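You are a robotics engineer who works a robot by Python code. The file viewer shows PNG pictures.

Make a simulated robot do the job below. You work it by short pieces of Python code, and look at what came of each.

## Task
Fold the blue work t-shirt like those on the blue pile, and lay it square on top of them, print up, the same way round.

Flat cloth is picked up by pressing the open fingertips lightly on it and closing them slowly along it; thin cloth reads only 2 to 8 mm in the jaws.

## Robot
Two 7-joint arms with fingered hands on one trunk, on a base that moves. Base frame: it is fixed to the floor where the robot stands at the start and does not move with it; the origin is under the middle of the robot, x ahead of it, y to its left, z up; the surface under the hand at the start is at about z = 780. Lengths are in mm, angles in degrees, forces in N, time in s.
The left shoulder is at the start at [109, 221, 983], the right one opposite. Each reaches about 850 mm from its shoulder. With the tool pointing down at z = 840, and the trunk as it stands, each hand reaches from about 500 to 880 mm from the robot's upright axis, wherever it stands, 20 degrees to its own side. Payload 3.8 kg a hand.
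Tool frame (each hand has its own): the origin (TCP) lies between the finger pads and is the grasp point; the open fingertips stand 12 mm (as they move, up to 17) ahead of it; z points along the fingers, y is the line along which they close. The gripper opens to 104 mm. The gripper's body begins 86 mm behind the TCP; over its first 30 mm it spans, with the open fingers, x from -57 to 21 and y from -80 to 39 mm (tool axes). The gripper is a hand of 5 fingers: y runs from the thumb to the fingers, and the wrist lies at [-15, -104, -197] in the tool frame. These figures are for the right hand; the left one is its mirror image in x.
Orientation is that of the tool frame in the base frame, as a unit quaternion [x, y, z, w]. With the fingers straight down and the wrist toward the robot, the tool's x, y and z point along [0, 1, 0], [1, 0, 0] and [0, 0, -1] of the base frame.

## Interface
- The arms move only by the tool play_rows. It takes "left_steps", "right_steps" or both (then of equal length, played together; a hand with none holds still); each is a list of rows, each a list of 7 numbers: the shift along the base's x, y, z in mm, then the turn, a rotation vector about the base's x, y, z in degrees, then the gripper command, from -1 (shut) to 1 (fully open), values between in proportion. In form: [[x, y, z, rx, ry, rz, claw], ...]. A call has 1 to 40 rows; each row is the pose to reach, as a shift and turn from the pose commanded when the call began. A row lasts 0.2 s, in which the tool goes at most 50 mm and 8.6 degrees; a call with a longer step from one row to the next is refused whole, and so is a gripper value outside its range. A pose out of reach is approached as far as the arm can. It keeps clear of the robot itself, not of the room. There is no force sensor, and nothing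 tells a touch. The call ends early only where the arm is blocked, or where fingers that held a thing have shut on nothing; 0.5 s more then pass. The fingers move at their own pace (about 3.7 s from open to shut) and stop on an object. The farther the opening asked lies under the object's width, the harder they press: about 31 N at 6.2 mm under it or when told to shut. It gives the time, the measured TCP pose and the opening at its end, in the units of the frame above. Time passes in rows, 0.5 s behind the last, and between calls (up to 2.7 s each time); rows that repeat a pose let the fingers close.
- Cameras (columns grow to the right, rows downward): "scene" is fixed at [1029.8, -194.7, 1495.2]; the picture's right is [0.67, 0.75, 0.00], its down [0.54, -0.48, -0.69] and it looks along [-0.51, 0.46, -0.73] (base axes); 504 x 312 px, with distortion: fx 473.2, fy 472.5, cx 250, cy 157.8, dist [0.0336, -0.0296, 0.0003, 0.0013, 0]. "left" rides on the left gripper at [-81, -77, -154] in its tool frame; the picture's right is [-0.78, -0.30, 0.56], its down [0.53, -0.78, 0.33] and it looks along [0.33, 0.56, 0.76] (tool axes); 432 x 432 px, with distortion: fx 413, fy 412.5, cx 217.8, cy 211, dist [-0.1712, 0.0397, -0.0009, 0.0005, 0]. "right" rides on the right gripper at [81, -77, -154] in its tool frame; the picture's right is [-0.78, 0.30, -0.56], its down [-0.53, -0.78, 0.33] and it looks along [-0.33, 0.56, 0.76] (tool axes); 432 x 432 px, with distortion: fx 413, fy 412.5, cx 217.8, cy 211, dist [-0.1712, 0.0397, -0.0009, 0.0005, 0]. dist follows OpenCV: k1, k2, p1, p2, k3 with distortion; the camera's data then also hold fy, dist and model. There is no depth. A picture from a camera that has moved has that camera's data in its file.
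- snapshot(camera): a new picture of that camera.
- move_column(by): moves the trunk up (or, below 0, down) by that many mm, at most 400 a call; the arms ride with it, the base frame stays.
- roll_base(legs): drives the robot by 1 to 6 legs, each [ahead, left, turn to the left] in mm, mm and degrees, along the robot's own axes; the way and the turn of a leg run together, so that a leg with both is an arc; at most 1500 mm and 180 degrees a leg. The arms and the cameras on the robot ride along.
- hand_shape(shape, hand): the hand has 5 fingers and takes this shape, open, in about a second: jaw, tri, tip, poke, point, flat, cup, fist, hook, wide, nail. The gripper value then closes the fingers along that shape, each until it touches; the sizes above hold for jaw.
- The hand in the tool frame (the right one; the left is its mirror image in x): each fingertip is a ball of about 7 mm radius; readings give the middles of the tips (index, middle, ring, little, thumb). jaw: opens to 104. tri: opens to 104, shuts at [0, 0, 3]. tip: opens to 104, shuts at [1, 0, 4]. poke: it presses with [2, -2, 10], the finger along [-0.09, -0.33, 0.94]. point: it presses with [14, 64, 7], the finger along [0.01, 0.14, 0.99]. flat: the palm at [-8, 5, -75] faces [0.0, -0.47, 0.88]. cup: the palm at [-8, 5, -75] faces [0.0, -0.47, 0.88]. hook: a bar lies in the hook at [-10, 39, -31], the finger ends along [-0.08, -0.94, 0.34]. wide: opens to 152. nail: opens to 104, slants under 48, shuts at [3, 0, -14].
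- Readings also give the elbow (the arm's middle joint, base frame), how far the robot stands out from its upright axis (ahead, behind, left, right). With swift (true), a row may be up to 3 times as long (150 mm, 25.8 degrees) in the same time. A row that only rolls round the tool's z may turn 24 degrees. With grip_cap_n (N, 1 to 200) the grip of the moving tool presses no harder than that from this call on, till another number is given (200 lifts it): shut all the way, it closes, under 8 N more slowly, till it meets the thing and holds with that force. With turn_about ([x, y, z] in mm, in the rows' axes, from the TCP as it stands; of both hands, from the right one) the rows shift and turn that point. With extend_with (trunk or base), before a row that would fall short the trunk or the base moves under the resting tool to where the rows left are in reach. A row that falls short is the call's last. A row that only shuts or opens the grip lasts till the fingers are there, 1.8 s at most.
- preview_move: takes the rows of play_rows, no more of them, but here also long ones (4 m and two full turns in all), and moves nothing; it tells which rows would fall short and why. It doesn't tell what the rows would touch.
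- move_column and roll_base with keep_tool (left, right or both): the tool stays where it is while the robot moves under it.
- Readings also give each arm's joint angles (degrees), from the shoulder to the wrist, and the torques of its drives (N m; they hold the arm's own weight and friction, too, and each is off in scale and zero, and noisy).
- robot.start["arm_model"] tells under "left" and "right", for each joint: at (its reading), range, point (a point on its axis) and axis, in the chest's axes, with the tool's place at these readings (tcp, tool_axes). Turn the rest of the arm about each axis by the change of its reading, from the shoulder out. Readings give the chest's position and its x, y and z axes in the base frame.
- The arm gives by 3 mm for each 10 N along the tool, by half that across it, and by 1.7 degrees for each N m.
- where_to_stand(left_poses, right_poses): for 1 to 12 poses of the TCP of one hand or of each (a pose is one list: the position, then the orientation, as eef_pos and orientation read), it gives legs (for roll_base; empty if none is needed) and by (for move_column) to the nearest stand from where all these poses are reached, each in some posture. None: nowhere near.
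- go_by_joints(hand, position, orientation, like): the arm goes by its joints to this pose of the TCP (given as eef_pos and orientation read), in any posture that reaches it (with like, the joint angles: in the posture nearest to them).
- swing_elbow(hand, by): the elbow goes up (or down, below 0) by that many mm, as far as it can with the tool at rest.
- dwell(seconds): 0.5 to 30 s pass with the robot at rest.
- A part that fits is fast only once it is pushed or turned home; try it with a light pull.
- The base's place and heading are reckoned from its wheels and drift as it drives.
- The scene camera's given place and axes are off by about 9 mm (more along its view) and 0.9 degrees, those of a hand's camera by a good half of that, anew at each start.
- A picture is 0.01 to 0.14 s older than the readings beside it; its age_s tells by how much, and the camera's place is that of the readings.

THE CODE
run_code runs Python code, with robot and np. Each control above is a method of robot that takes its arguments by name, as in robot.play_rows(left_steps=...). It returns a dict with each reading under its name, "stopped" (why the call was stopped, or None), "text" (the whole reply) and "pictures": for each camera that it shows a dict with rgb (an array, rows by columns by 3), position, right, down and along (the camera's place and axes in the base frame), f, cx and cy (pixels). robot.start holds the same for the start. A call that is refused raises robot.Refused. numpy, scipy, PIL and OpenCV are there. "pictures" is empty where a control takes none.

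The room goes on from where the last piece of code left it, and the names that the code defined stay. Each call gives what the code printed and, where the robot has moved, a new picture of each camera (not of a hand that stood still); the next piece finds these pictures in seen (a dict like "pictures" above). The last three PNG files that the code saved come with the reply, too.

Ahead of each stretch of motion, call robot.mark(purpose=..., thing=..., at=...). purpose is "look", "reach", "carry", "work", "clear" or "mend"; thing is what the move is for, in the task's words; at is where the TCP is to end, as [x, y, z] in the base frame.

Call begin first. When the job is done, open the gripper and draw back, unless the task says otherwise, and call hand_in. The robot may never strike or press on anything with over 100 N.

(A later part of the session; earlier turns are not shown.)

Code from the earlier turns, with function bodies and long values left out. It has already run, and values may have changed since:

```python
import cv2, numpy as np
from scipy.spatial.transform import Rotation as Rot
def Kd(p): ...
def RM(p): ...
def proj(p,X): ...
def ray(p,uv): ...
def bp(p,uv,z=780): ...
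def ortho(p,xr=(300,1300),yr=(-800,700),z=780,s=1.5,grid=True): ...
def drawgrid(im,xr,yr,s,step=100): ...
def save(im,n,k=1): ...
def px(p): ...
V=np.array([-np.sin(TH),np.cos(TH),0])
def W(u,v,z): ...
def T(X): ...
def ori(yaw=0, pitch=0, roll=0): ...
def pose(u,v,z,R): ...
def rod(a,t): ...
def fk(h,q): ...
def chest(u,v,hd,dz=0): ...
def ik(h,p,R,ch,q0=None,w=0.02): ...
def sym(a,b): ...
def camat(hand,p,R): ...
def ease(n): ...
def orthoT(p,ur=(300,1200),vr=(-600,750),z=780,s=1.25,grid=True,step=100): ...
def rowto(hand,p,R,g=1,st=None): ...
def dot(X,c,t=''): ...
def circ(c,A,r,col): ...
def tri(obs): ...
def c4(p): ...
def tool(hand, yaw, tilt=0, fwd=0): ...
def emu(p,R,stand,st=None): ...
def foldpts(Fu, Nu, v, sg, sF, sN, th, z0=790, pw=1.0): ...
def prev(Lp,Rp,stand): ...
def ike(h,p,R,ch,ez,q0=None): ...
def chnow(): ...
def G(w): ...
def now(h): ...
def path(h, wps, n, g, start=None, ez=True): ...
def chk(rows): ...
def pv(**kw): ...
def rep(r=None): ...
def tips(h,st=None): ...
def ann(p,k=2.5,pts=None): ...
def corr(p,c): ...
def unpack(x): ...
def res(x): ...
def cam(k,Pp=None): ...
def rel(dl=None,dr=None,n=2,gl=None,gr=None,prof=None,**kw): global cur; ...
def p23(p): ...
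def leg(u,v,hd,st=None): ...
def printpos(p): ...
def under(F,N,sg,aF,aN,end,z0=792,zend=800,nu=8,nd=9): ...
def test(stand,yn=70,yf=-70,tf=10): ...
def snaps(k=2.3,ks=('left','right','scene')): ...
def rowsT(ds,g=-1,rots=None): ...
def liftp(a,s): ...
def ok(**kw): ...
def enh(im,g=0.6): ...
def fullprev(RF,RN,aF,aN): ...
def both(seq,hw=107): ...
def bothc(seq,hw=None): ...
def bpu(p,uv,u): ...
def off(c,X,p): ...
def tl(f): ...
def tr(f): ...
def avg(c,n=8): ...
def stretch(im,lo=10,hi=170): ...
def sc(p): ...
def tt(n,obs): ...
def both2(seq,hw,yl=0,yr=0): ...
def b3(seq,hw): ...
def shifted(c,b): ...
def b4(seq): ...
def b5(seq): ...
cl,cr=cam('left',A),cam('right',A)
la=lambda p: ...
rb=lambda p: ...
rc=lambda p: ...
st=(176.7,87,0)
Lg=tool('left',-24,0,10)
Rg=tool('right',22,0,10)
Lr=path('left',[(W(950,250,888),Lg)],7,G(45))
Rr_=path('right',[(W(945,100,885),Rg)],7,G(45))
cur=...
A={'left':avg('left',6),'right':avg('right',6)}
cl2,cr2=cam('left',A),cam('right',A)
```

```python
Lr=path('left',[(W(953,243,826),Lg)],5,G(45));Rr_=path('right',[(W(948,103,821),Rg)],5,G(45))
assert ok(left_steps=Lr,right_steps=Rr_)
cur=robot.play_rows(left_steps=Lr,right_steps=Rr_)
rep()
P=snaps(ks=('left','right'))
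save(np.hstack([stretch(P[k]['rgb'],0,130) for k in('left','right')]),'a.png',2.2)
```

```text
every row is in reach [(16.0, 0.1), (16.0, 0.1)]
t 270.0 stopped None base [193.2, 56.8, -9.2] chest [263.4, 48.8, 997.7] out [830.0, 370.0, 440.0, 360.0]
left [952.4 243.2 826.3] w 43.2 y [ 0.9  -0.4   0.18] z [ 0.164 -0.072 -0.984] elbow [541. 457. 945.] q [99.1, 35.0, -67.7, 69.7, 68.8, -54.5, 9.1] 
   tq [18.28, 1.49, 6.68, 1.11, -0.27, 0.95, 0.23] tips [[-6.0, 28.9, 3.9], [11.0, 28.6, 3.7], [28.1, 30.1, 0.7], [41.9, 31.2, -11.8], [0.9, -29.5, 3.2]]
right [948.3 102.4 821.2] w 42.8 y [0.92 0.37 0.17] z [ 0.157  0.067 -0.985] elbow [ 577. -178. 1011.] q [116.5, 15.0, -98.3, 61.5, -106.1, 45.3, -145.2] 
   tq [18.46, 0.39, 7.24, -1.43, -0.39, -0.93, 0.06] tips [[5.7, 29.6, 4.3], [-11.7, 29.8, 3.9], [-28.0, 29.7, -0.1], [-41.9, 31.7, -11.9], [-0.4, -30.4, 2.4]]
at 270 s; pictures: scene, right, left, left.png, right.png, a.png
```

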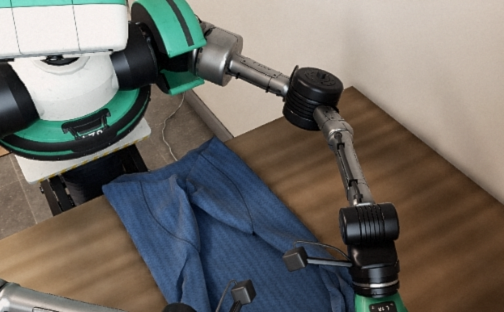

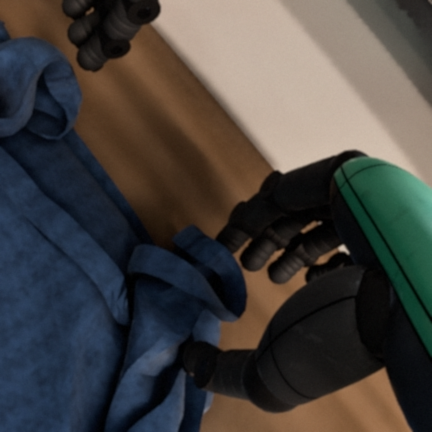

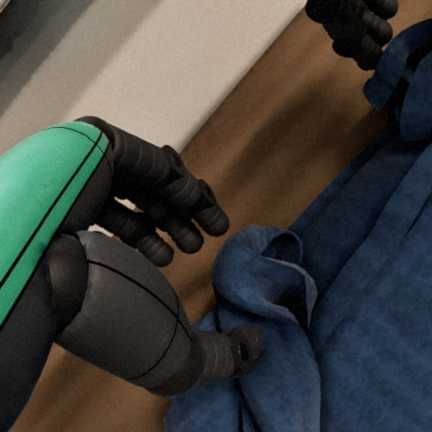

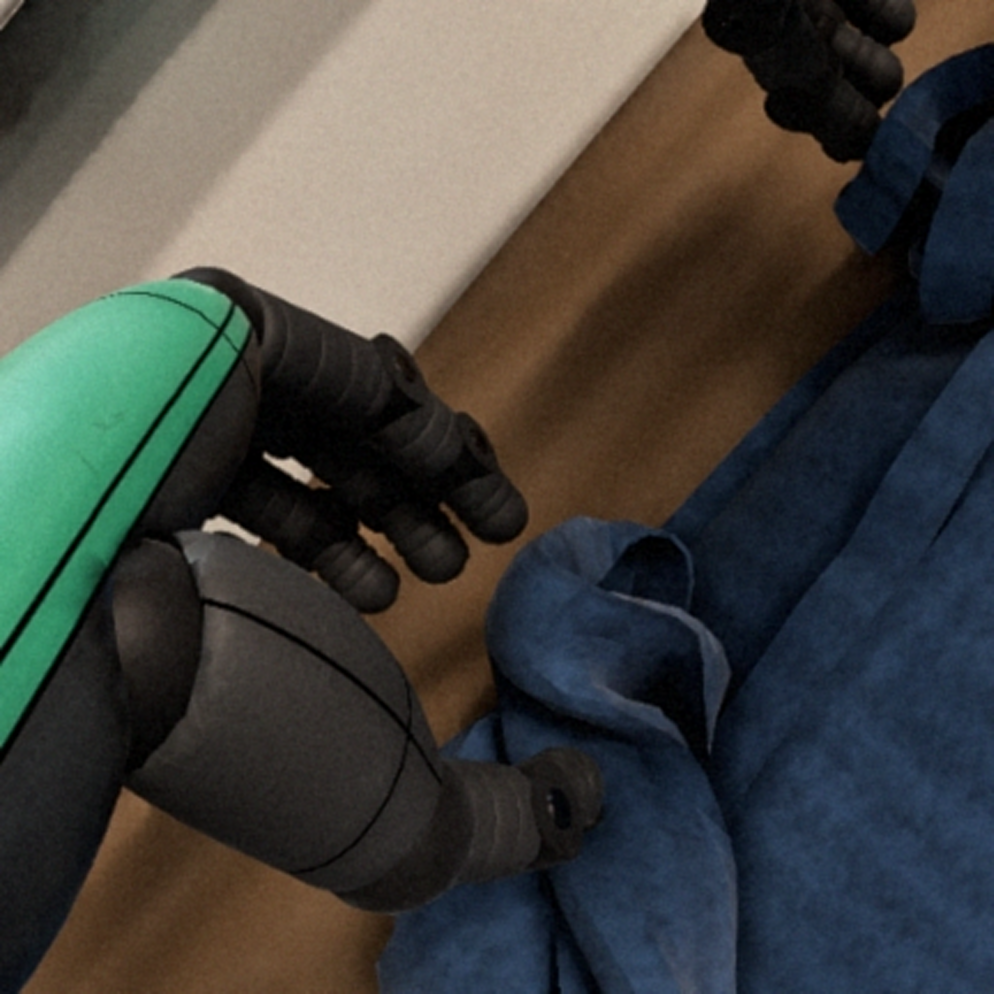

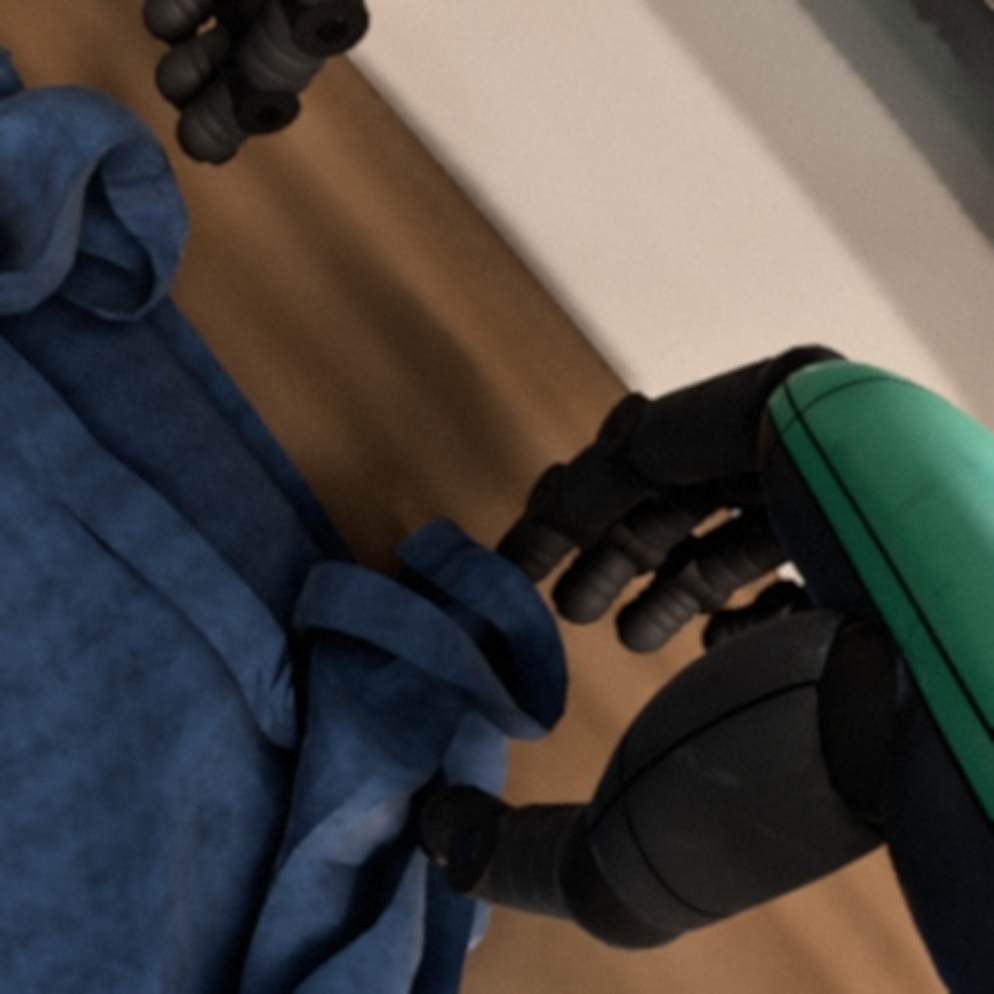

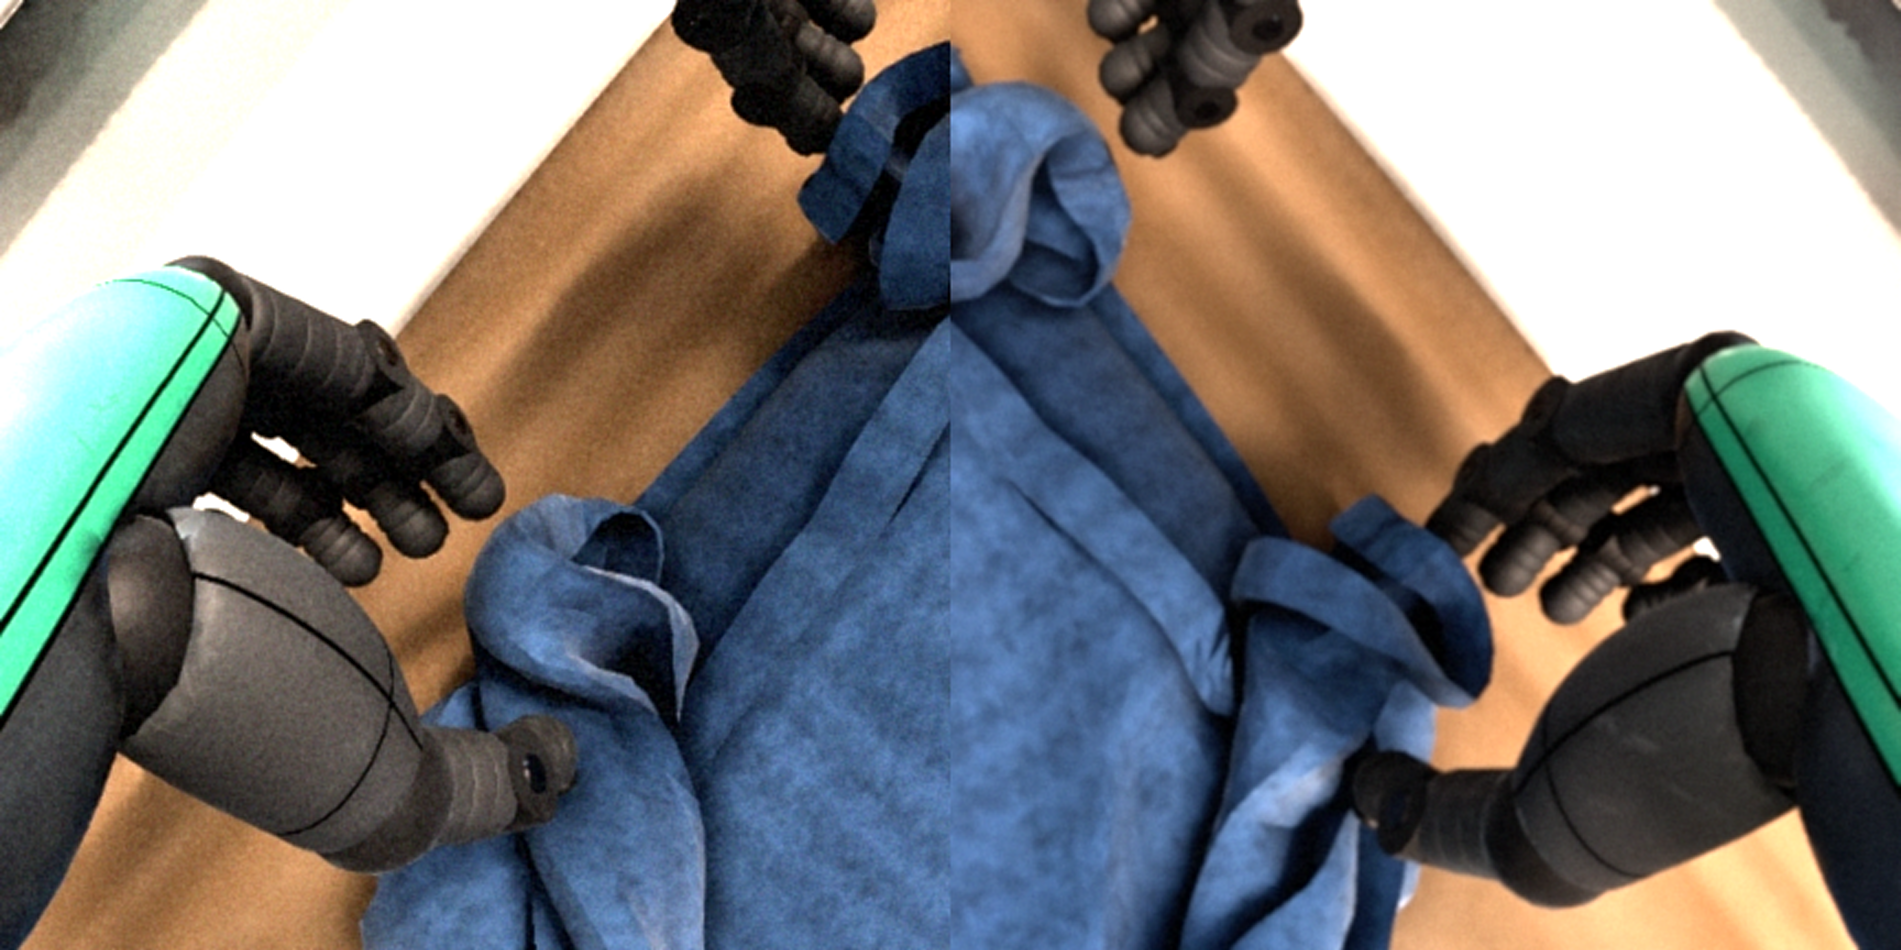

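```python
gs3=[G(w) for w in (38,30,22,14,6,0,0)]
rel((1,-4,-6),(3,-2,3),gl=gs3,gr=gs3,prof=[.5,.9,1,1,1,1,1])
rep()
Lr=path('left',[(W(958,255,862),tool('left',-20,0,14)),(W(965,335,900),tool('left',-12,0,20))],8,-1)
Rr_=path('right',[(W(955,92,862),tool('right',18,0,14)),(W(960,50,900),tool('right',10,0,20))],8,-1)
if ok(left_steps=Lr,right_steps=Rr_):
    cur=robot.play_rows(left_steps=Lr,right_steps=Rr_)
rep()
P=snaps(ks=('left','right','scene'))
save(np.hstack([stretch(P[k]['rgb'],0,130) for k in('left','right')]),'a.png',2.2)
```

```text
t 272.6 stopped None base [193.2, 56.8, -9.2] chest [263.5, 48.8, 997.7] out [820.0, 370.0, 440.0, 360.0]
left [953.5 239.5 820. ] w 4.7 y [ 0.9  -0.4   0.18] z [ 0.161 -0.072 -0.984] elbow [543. 455. 943.] q [98.6, 34.4, -67.9, 69.3, 68.3, -53.9, 9.3] 
   tq [18.88, 1.14, 6.75, 0.9, -0.21, 1.01, 0.19] tips [[-7.1, 6.3, 2.8], [13.1, 9.0, 2.0], [27.9, 7.2, 1.5], [43.2, 8.6, -11.6], [3.1, 13.5, -7.7]]
right [951.2 101.3 824. ] w 5.4 y [0.92 0.37 0.17] z [ 0.157  0.067 -0.985] elbow [ 578. -176. 1011.] q [116.6, 14.6, -97.9, 60.4, -105.4, 45.5, -146.4] 
   tq [18.29, 0.3, 6.94, -1.4, -0.35, -0.97, 0.04] tips [[12.1, 5.2, 2.5], [-11.3, 8.4, 1.6], [-27.4, 6.9, 0.9], [-43.5, 9.3, -12.5], [-1.4, 10.2, -5.9]]
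every row is in reach [(20.0, 2.3), (14.0, 2.6)]
t 274.8 stopped None base [193.2, 56.8, -9.2] chest [263.7, 48.7, 996.7] out [820.0, 370.0, 490.0, 390.0]
left [965.2 335.3 900.4] w 0.4 y [ 0.92 -0.2   0.34] z [ 0.329 -0.071 -0.942] elbow [513. 501. 961.] q [101.4, 45.6, -64.0, 75.6, 62.9, -52.2, 18.0] 
   tq [17.42, 1.21, 6.99, 0.53, -0.39, 1.01, 0.21] tips [[-5.7, -3.9, -1.2], [11.9, 4.5, 0.6], [27.2, 2.8, 1.2], [43.2, 4.7, -12.2], [1.1, 18.2, -8.8]]
right [960.5  49.7 900.2] w 2.9 y [0.92 0.17 0.35] z [ 0.342  0.058 -0.938] elbow [ 560. -221. 1049.] q [125.4, 23.7, -101.5, 73.8, -120.2, 47.9, -123.3] 
   tq [17.71, -0.59, 8.13, -2.96, -0.63, -0.78, 0.08] tips [[8.2, 7.8, 2.9], [-11.9, 8.9, 3.0], [-26.9, 3.4, 0.3], [-43.2, 6.1, -11.4], [-2.4, 11.5, -4.5]]
at 276 s; pictures: scene, right, left, right.png, scene.png, a.png
```

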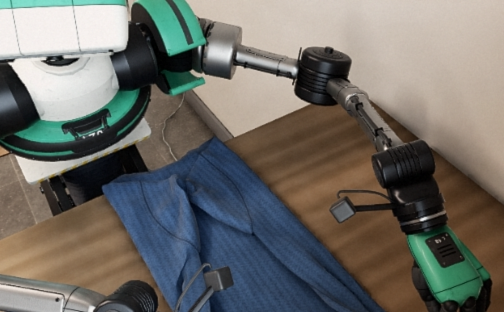

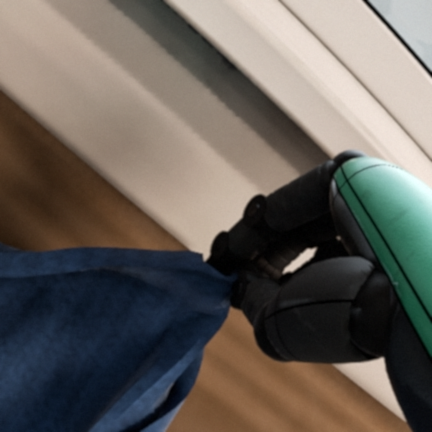

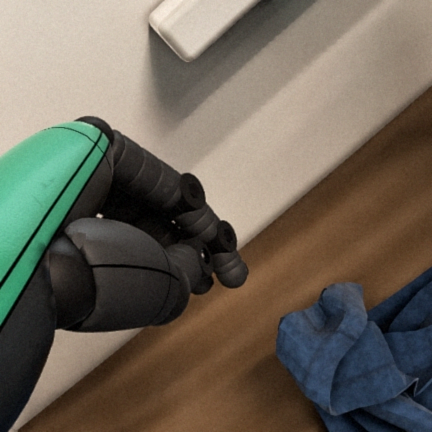

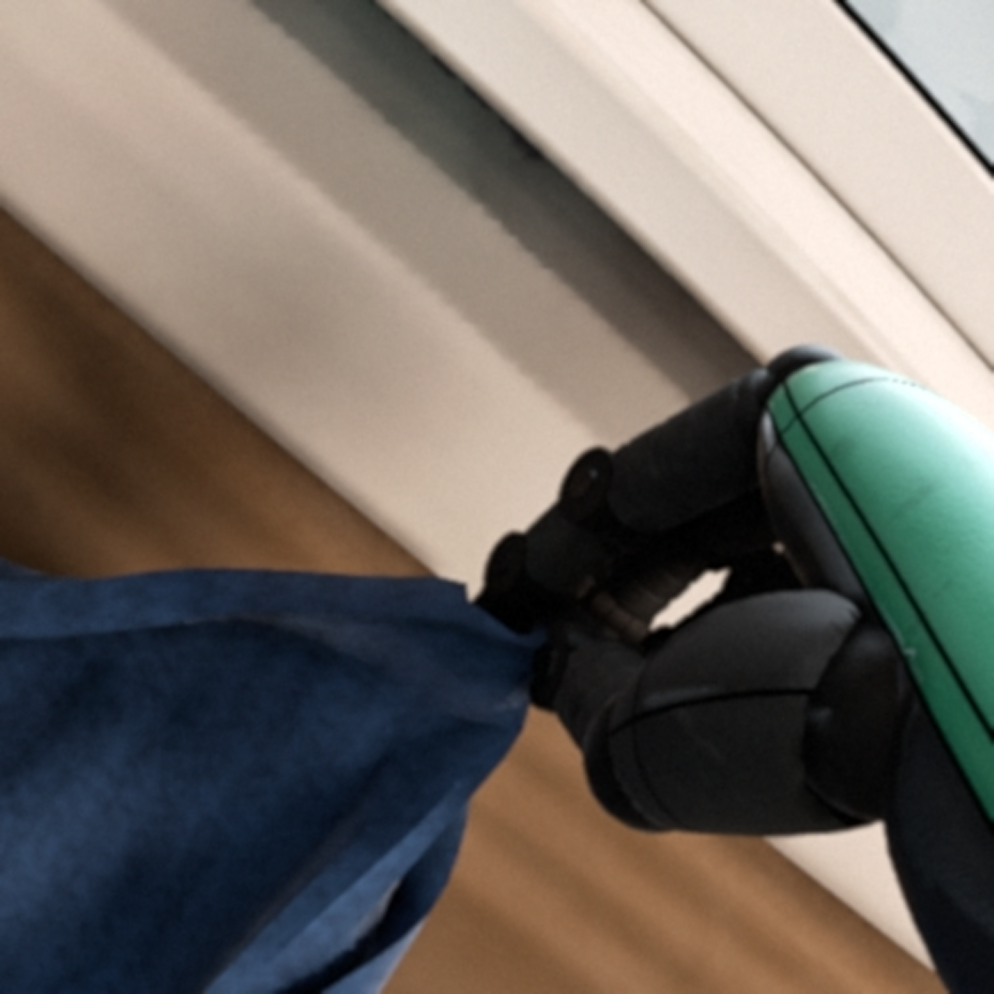

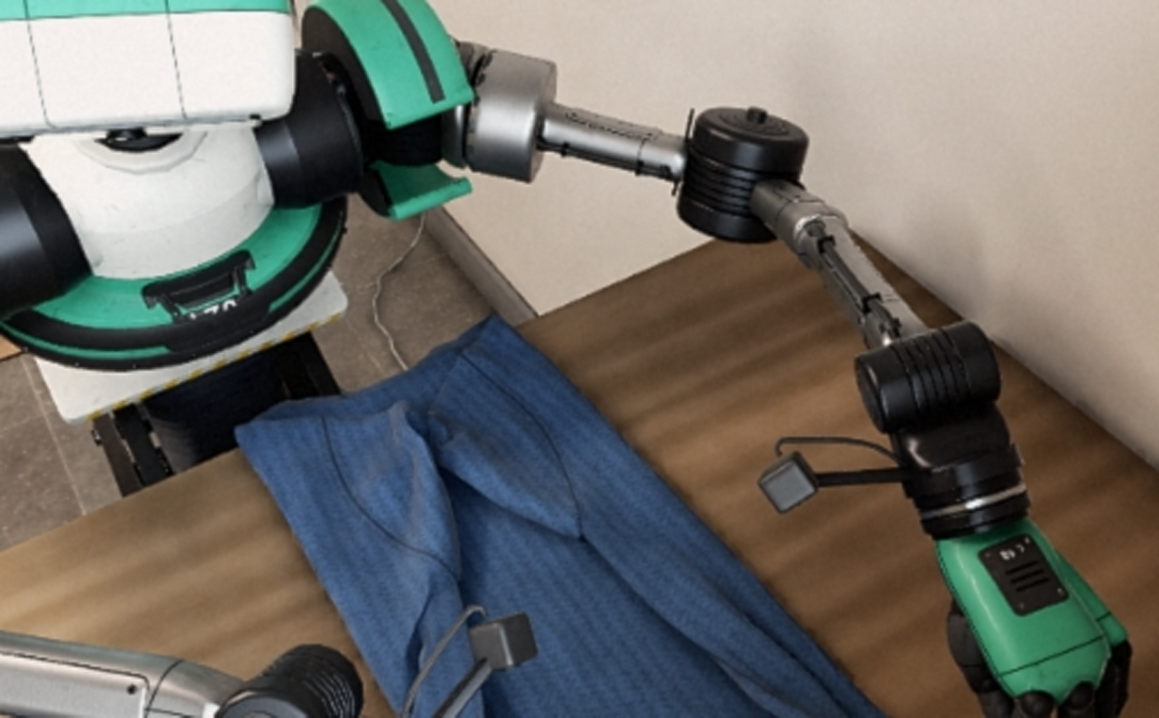

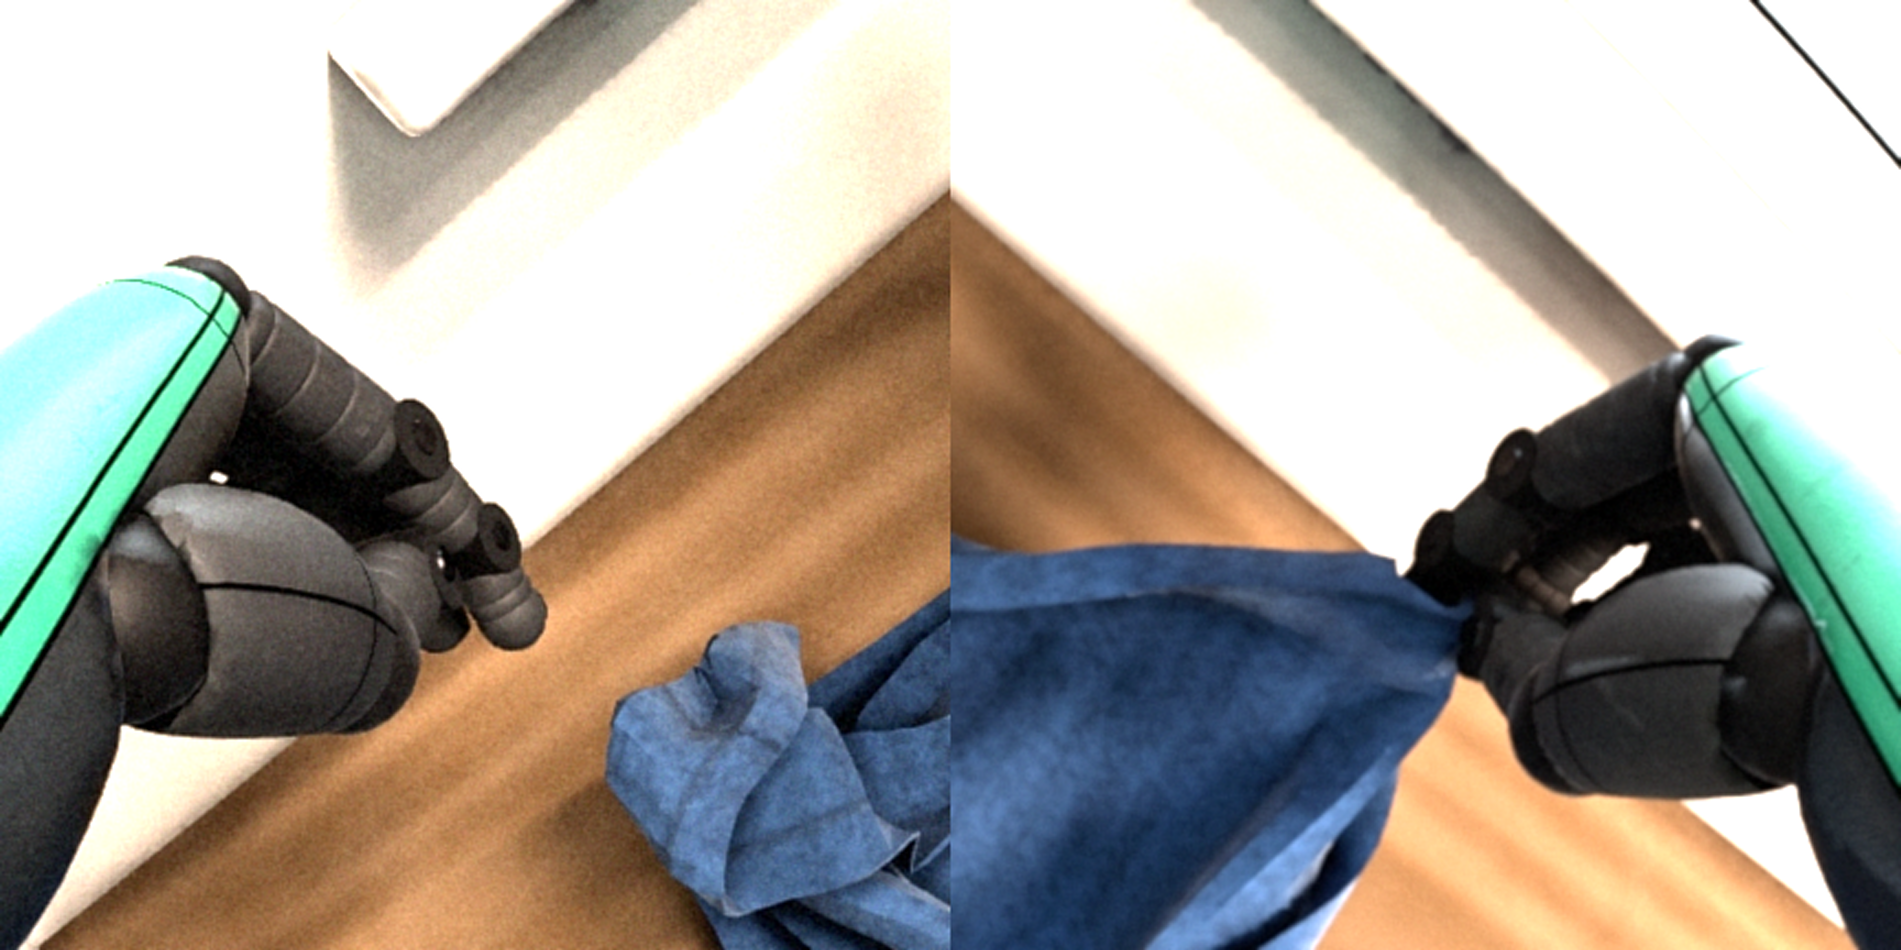

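```python
Lr=path('left',[(W(900,350,905),tool('left',-20,0,0))],9,[G(15),G(30)]+[G(45)]*7)
Rr_=path('right',[(W(966,10,872),tool('right',8,0,18)),(W(972,-22,812),tool('right',5,0,14))],9,-1)
if ok(left_steps=Lr,right_steps=Rr_):
    cur=robot.play_rows(left_steps=Lr,right_steps=Rr_)
rep()
A={'scene':avg('scene',2),'left':avg('left',4),'right':avg('right',4)}
o=[orthoT(cam(k,A),(650,1100),(-60,420),z=792,s=0.75,step=50) for k in ('scene','left','right')]
save(stretch(np.hstack(o),0,150),'a.png')
save(np.hstack([stretch(A[k]['f32'],0,140) for k in('left','right')]),'b.png',2.2)
```

```text
every row is in reach [(9.0, 2.9), (16.0, 1.2)]
t 277.8 stopped None base [193.2, 56.8, -9.2] chest [263.8, 48.8, 996.5] out [840.0, 370.0, 480.0, 410.0]
left [900.7 349.8 904.5] w 46.4 y [ 0.94 -0.34  0.01] z [ 0.008 -0.004 -1.   ] elbow [514. 501. 986.] q [107.9, 45.5, -64.9, 72.2, 77.8, -74.1, 4.4] 
   tq [16.98, 1.03, 6.71, 0.33, -0.13, 0.9, 0.2] tips [[-5.9, 30.4, 3.5], [11.2, 30.9, 4.4], [28.3, 30.3, 0.6], [43.4, 32.1, -11.6], [0.3, -30.9, 2.9]]
right [971.8 -22.2 812.2] w 2.2 y [0.97 0.08 0.24] z [ 0.24   0.024 -0.97 ] elbow [ 559. -243. 1014.] q [118.6, 28.0, -104.1, 70.6, -119.7, 45.5, -124.5] 
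   tq [17.47, -0.12, 7.68, -1.95, -0.68, -0.76, 0.11] tips [[8.9, 7.9, 2.5], [-12.4, 8.6, 3.3], [-26.9, 3.4, 0.3], [-43.2, 6.1, -11.4], [-1.8, 12.0, -4.7]]
at 278 s; pictures: scene, right, left, a.png, b.png
```

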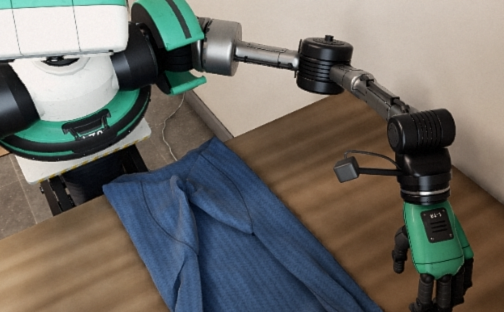

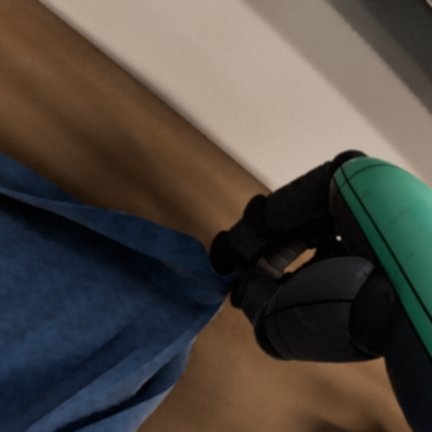

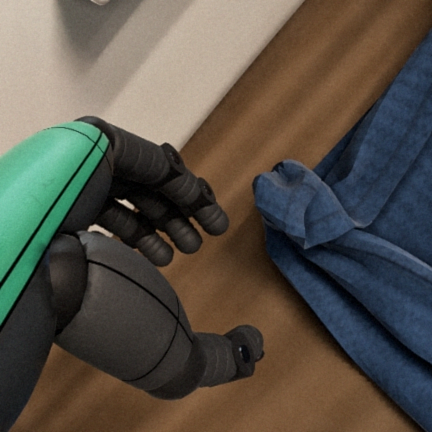

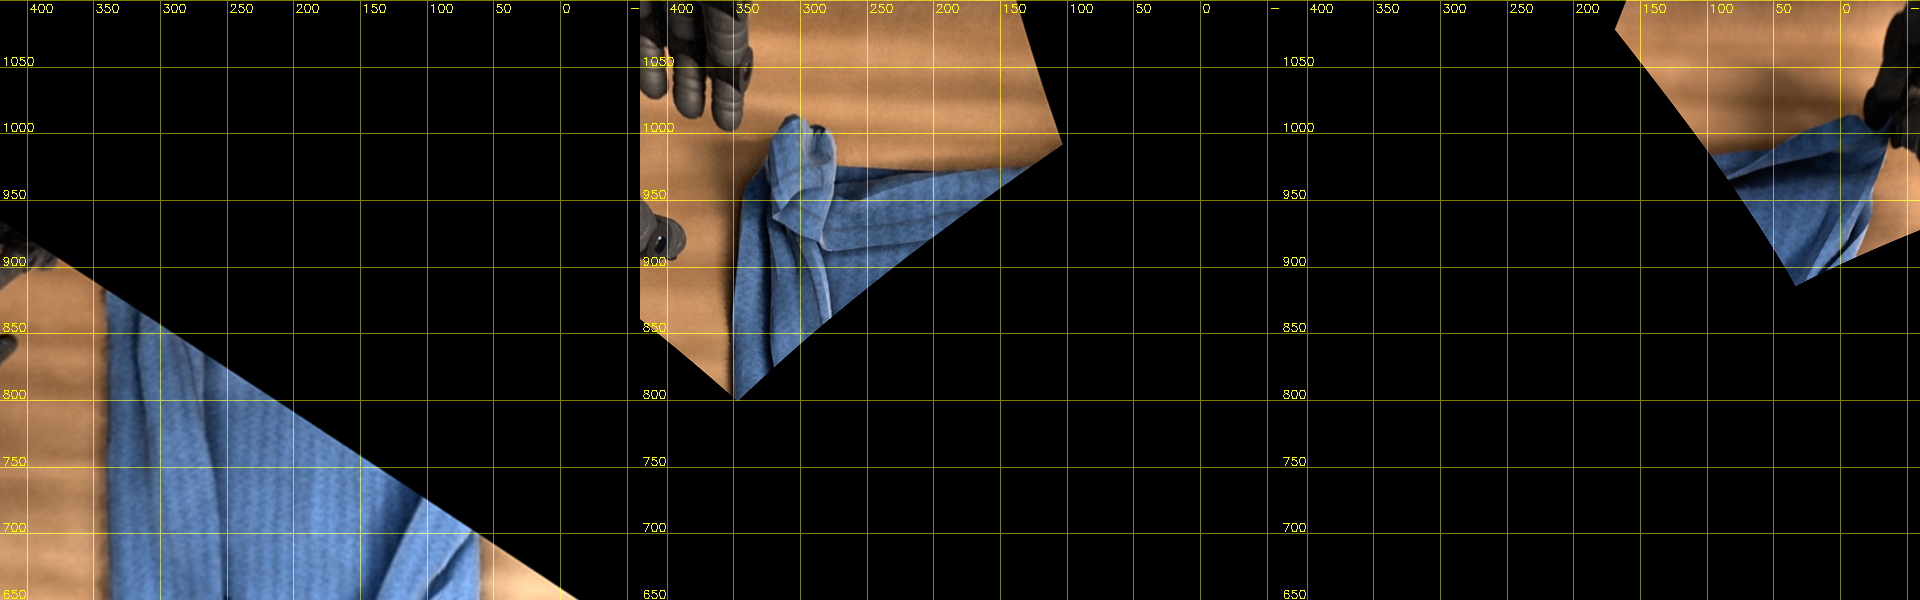

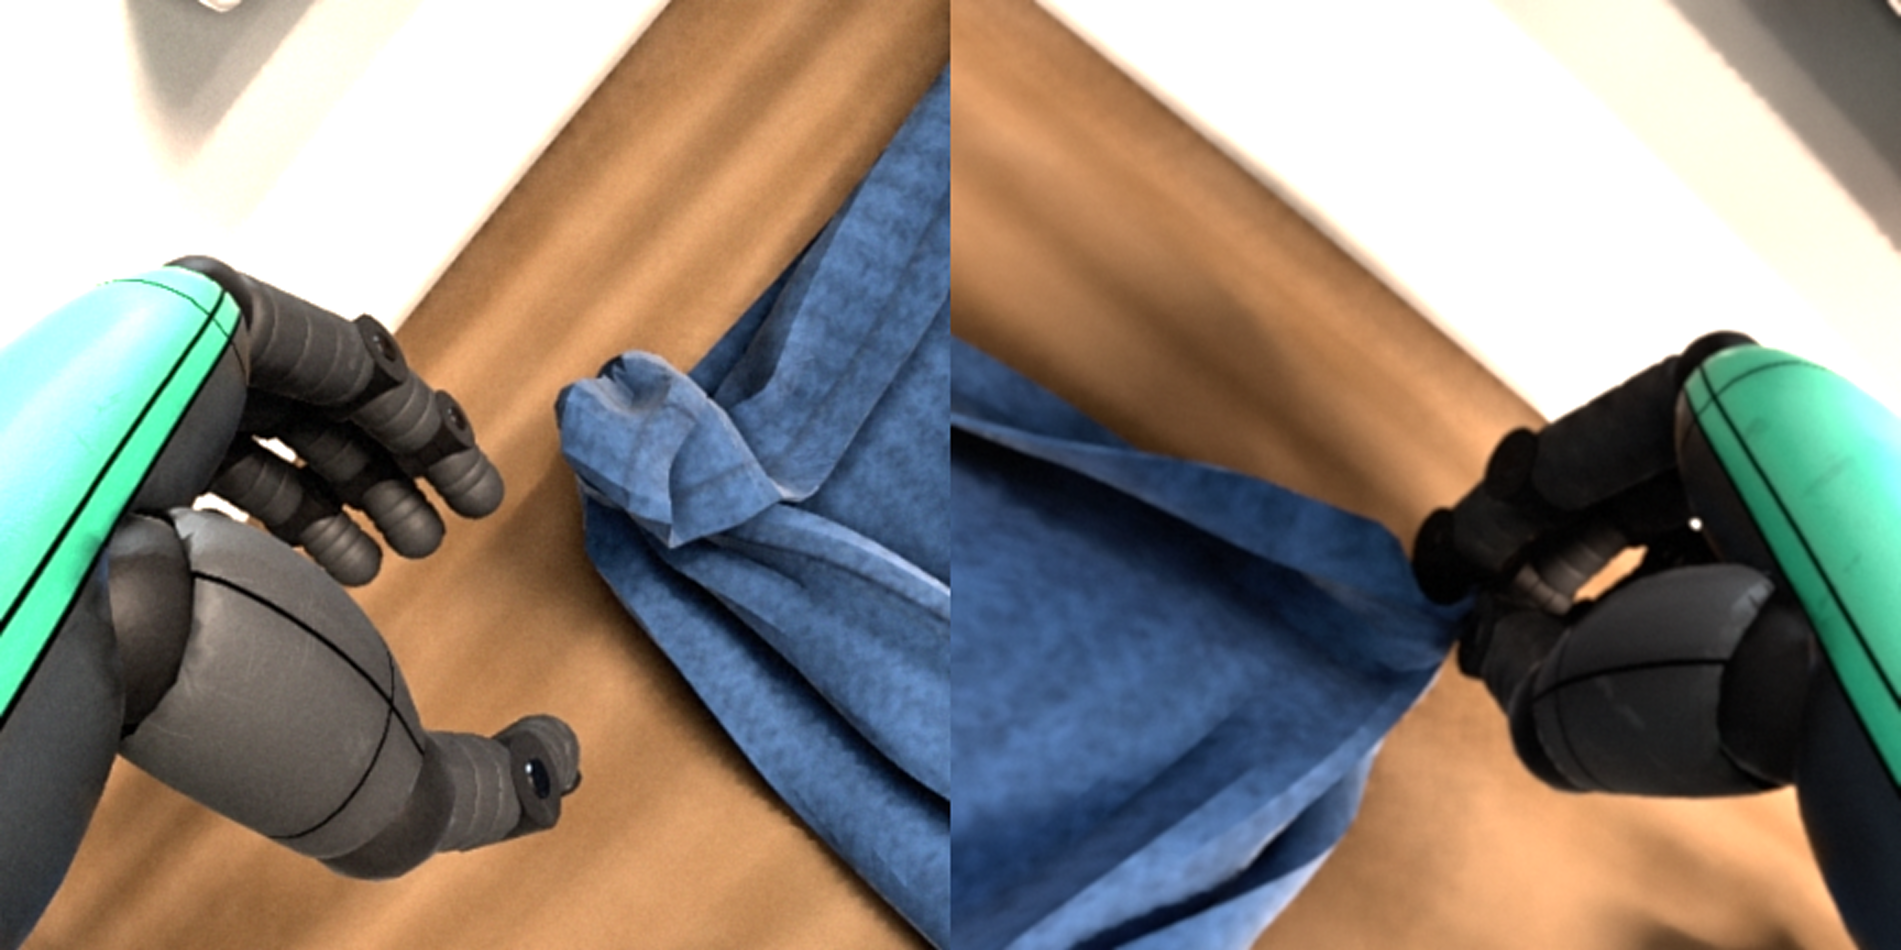

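```python
p22=lambda p:(np.array(p,float)+.5)/2.2-.5
c1,c2=cam('left',P),cam('left',A)
for n,a,b in [('point',(725,912),(672,547)),('notch',(708,668),(612,370)),('outer',(617,702),(567,388)),('inner top',(798,628),(655,352)),('stitch',(783,735),(703,432))]:
    tt(n,[(c1,p22(a)),(c2,p22(b))])
save(stretch(A['left']['f32'][140:280,230:390],0,120),'a.png',6)
```

```text
point [871.8 312.7 920.1] [[5.6, 6.3], [-4.5, -3.0]]
notch [887.2 296.7 940.8] [[-0.6, -0.8], [0.4, 0.5]]
outer [880.7 303.5 953.8] [[-1.8, -2.8], [1.5, 1.5]]
inner top [902.6 287.2 915. ] [[0.7, 1.1], [-0.7, -0.7]]
stitch [871.9 294.8 939.4] [[7.7, 14.9], [-6.5, -7.9]]
at 278 s; pictures: a.png
```

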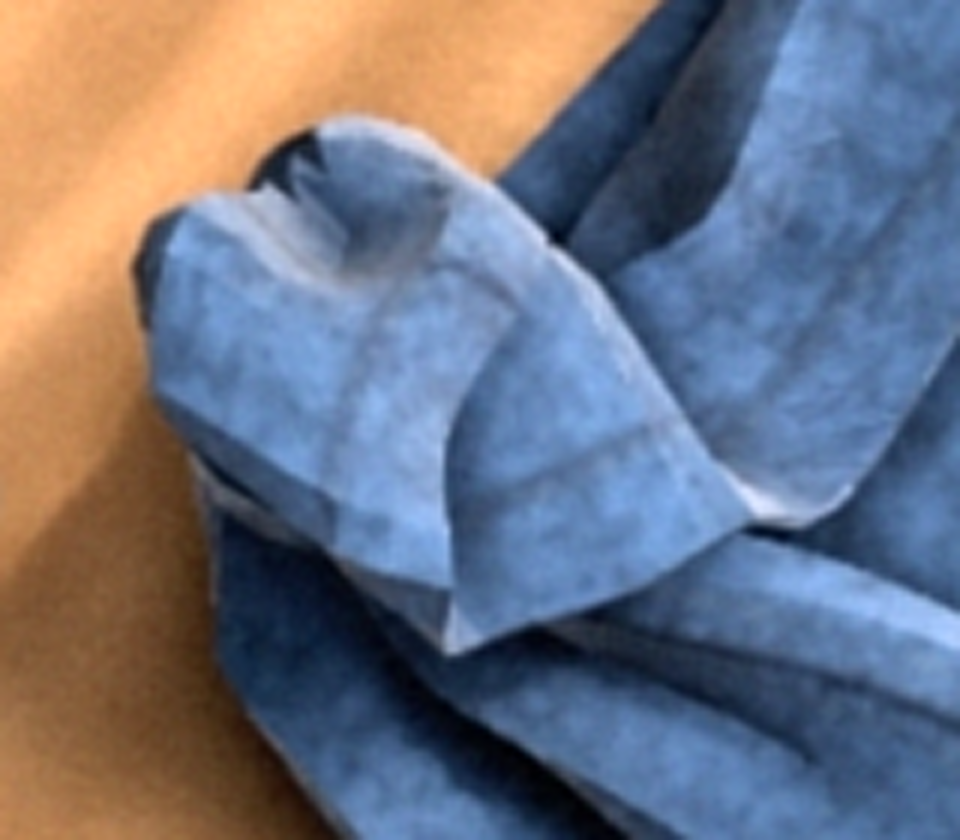

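```python
A1=A
robot.mark(purpose='mend',thing='blue work t-shirt, left hem corner',at=[float(x) for x in W(925,315,875)])
Lr=path('left',[(W(920,318,878),tool('left',-55,4,0))],6,G(36))
if ok(left_steps=Lr): cur=robot.play_rows(left_steps=Lr)
rep()
A={'left':avg('left',5)}
save(stretch(A['left']['f32'],0,130),'left.png',2.3)
```

```text
every row is in reach [(9.0, 7.2)]
t 279.8 stopped None base [193.2, 56.8, -9.2] chest [263.8, 48.6, 996.5] out [840.0, 370.0, 430.0, 410.0]
left [919.5 317.3 878.5] w 35.6 y [ 0.57 -0.82 -0.  ] z [ 0.056  0.042 -0.998] elbow [548. 450. 980.] q [106.7, 33.0, -60.2, 50.8, 90.3, -78.4, -41.3] 
   tq [18.73, 1.06, 5.17, 1.67, 0.26, 0.75, 0.25] tips [[-6.5, 24.2, 3.5], [10.9, 24.8, 4.5], [27.6, 26.4, 1.0], [42.9, 27.3, -11.8], [-0.2, -26.4, 3.1]]
right [971.7 -21.9 812.4] w 2.2 y [0.97 0.08 0.24] z [ 0.24   0.024 -0.97 ] elbow [ 559. -242. 1014.] q [118.6, 28.0, -104.1, 70.6, -119.8, 45.5, -124.5] 
   tq [17.68, 0.09, 7.65, -1.9, -0.53, -0.7, 0.07] tips [[8.9, 7.9, 2.5], [-12.4, 8.6, 3.3], [-26.9, 3.4, 0.3], [-43.2, 6.1, -11.4], [-1.8, 12.0, -4.7]]
at 280 s; pictures: scene, left, left.png
```

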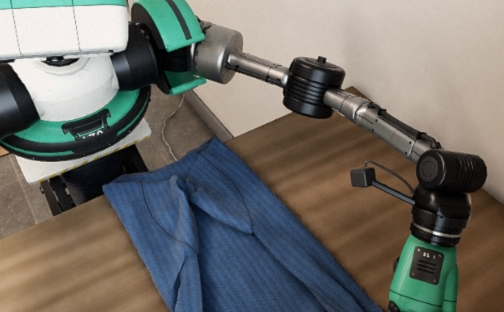

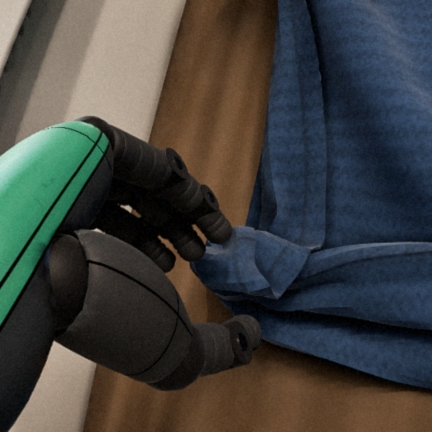

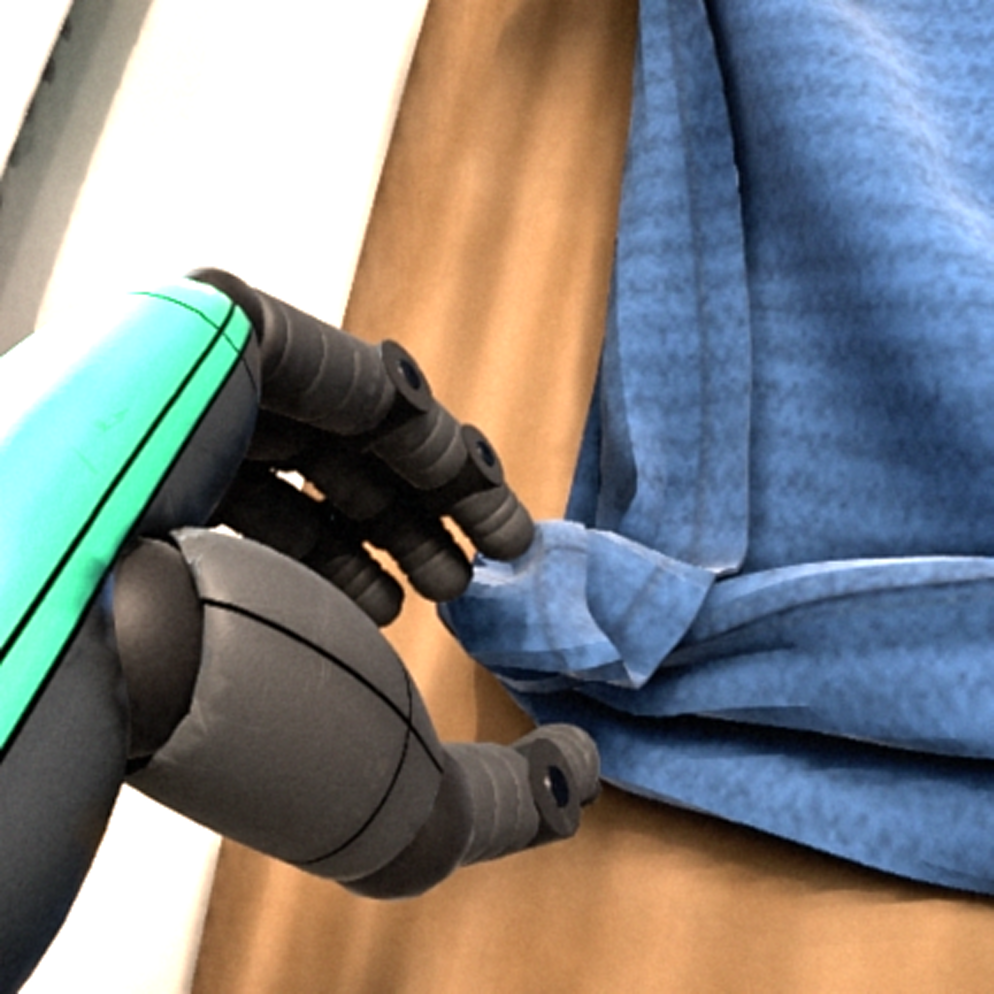

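```python
c1,c2=cam('left',A1),cam('left',A)
k6=lambda p:(np.array(p,float)+.5)/6-.5+[230,140]
for n,a,b in [('point',(452,652),(638,688)),('lower lip end',(750,522),(713,575)),('upper lip',(515,305),(586,560)),('upper lip end',(452,588),(622,660)),('outer far',(140,265),(440,605))]:
    tt(n,[(c1,k6(a)),(c2,p23(b))])
print(T(bp(c2,p23([(745,565),(738,170),(570,510),(640,0)]),788)).round(0))
```

```text
point [924.5 319.  815.3] [[0.2, 0.1], [-0.2, 0.1]]
lower lip end [910.5 287.9 811. ] [[-0.2, -0.1], [0.2, -0.1]]
upper lip [954.2 284.5 804.3] [[-0.2, -0.0], [0.2, -0.1]]
upper lip end [923.9 313.4 826. ] [[0.1, 0.1], [-0.1, 0.0]]
outer far [961.3 308.5 853.6] [[0.6, 0.1], [-0.6, 0.2]]
[[913. 280. 788.]
 [932. 150. 788.]
 [975. 265. 788.]
 [983.  59. 788.]]
at 280 s; pictures: none, as the robot has not moved
```

```python
Lg=tool('left',-72,6,0)
Lr=path('left',[(W(925,312,845),Lg),(W(926,311,817),Lg)],6,G(36))
assert ok(left_steps=Lr)
cur=robot.play_rows(left_steps=Lr)
P=snaps(ks=('left',));save(stretch(P['left']['rgb'],0,130),'a.png',2.3)
rel((0,0,0),None,gl=[G(w) for w in (29,22,15,8,2,0,0)],n=7)
rep()
P=snaps(ks=('left',));save(stretch(P['left']['rgb'],0,130),'left.png',2.3)
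```

```text
every row is in reach [(15.0, 4.9)]
t 284.1 stopped None base [193.2, 56.8, -9.2] chest [263.5, 48.7, 997.7] out [840.0, 370.0, 400.0, 410.0]
left [925.8 311.8 816.9] w 2.9 y [ 0.3  -0.95  0.  ] z [ 0.1    0.03  -0.995] elbow [563. 418. 968.] q [103.9, 26.2, -60.5, 36.2, 96.5, -80.2, -68.0] 
   tq [19.94, 0.53, 3.95, 1.74, 0.52, 0.42, 0.22] tips [[-12.3, 4.3, 1.7], [11.9, 7.7, 2.2], [27.9, 4.1, 0.0], [43.3, 6.8, -11.8], [-1.1, 10.0, -4.5]]
right [971.7 -21.8 812.4] w 2.2 y [0.97 0.08 0.24] z [ 0.24   0.024 -0.97 ] elbow [ 558. -242. 1015.] q [118.5, 27.9, -104.1, 70.5, -119.8, 45.3, -124.4] 
   tq [18.17, -0.14, 7.84, -1.81, -0.59, -0.68, 0.04] tips [[8.9, 7.9, 2.5], [-12.4, 8.6, 3.3], [-26.9, 3.4, 0.3], [-43.2, 6.1, -11.4], [-1.8, 12.0, -4.7]]
at 284 s; pictures: scene, left, a.png, left.png
```

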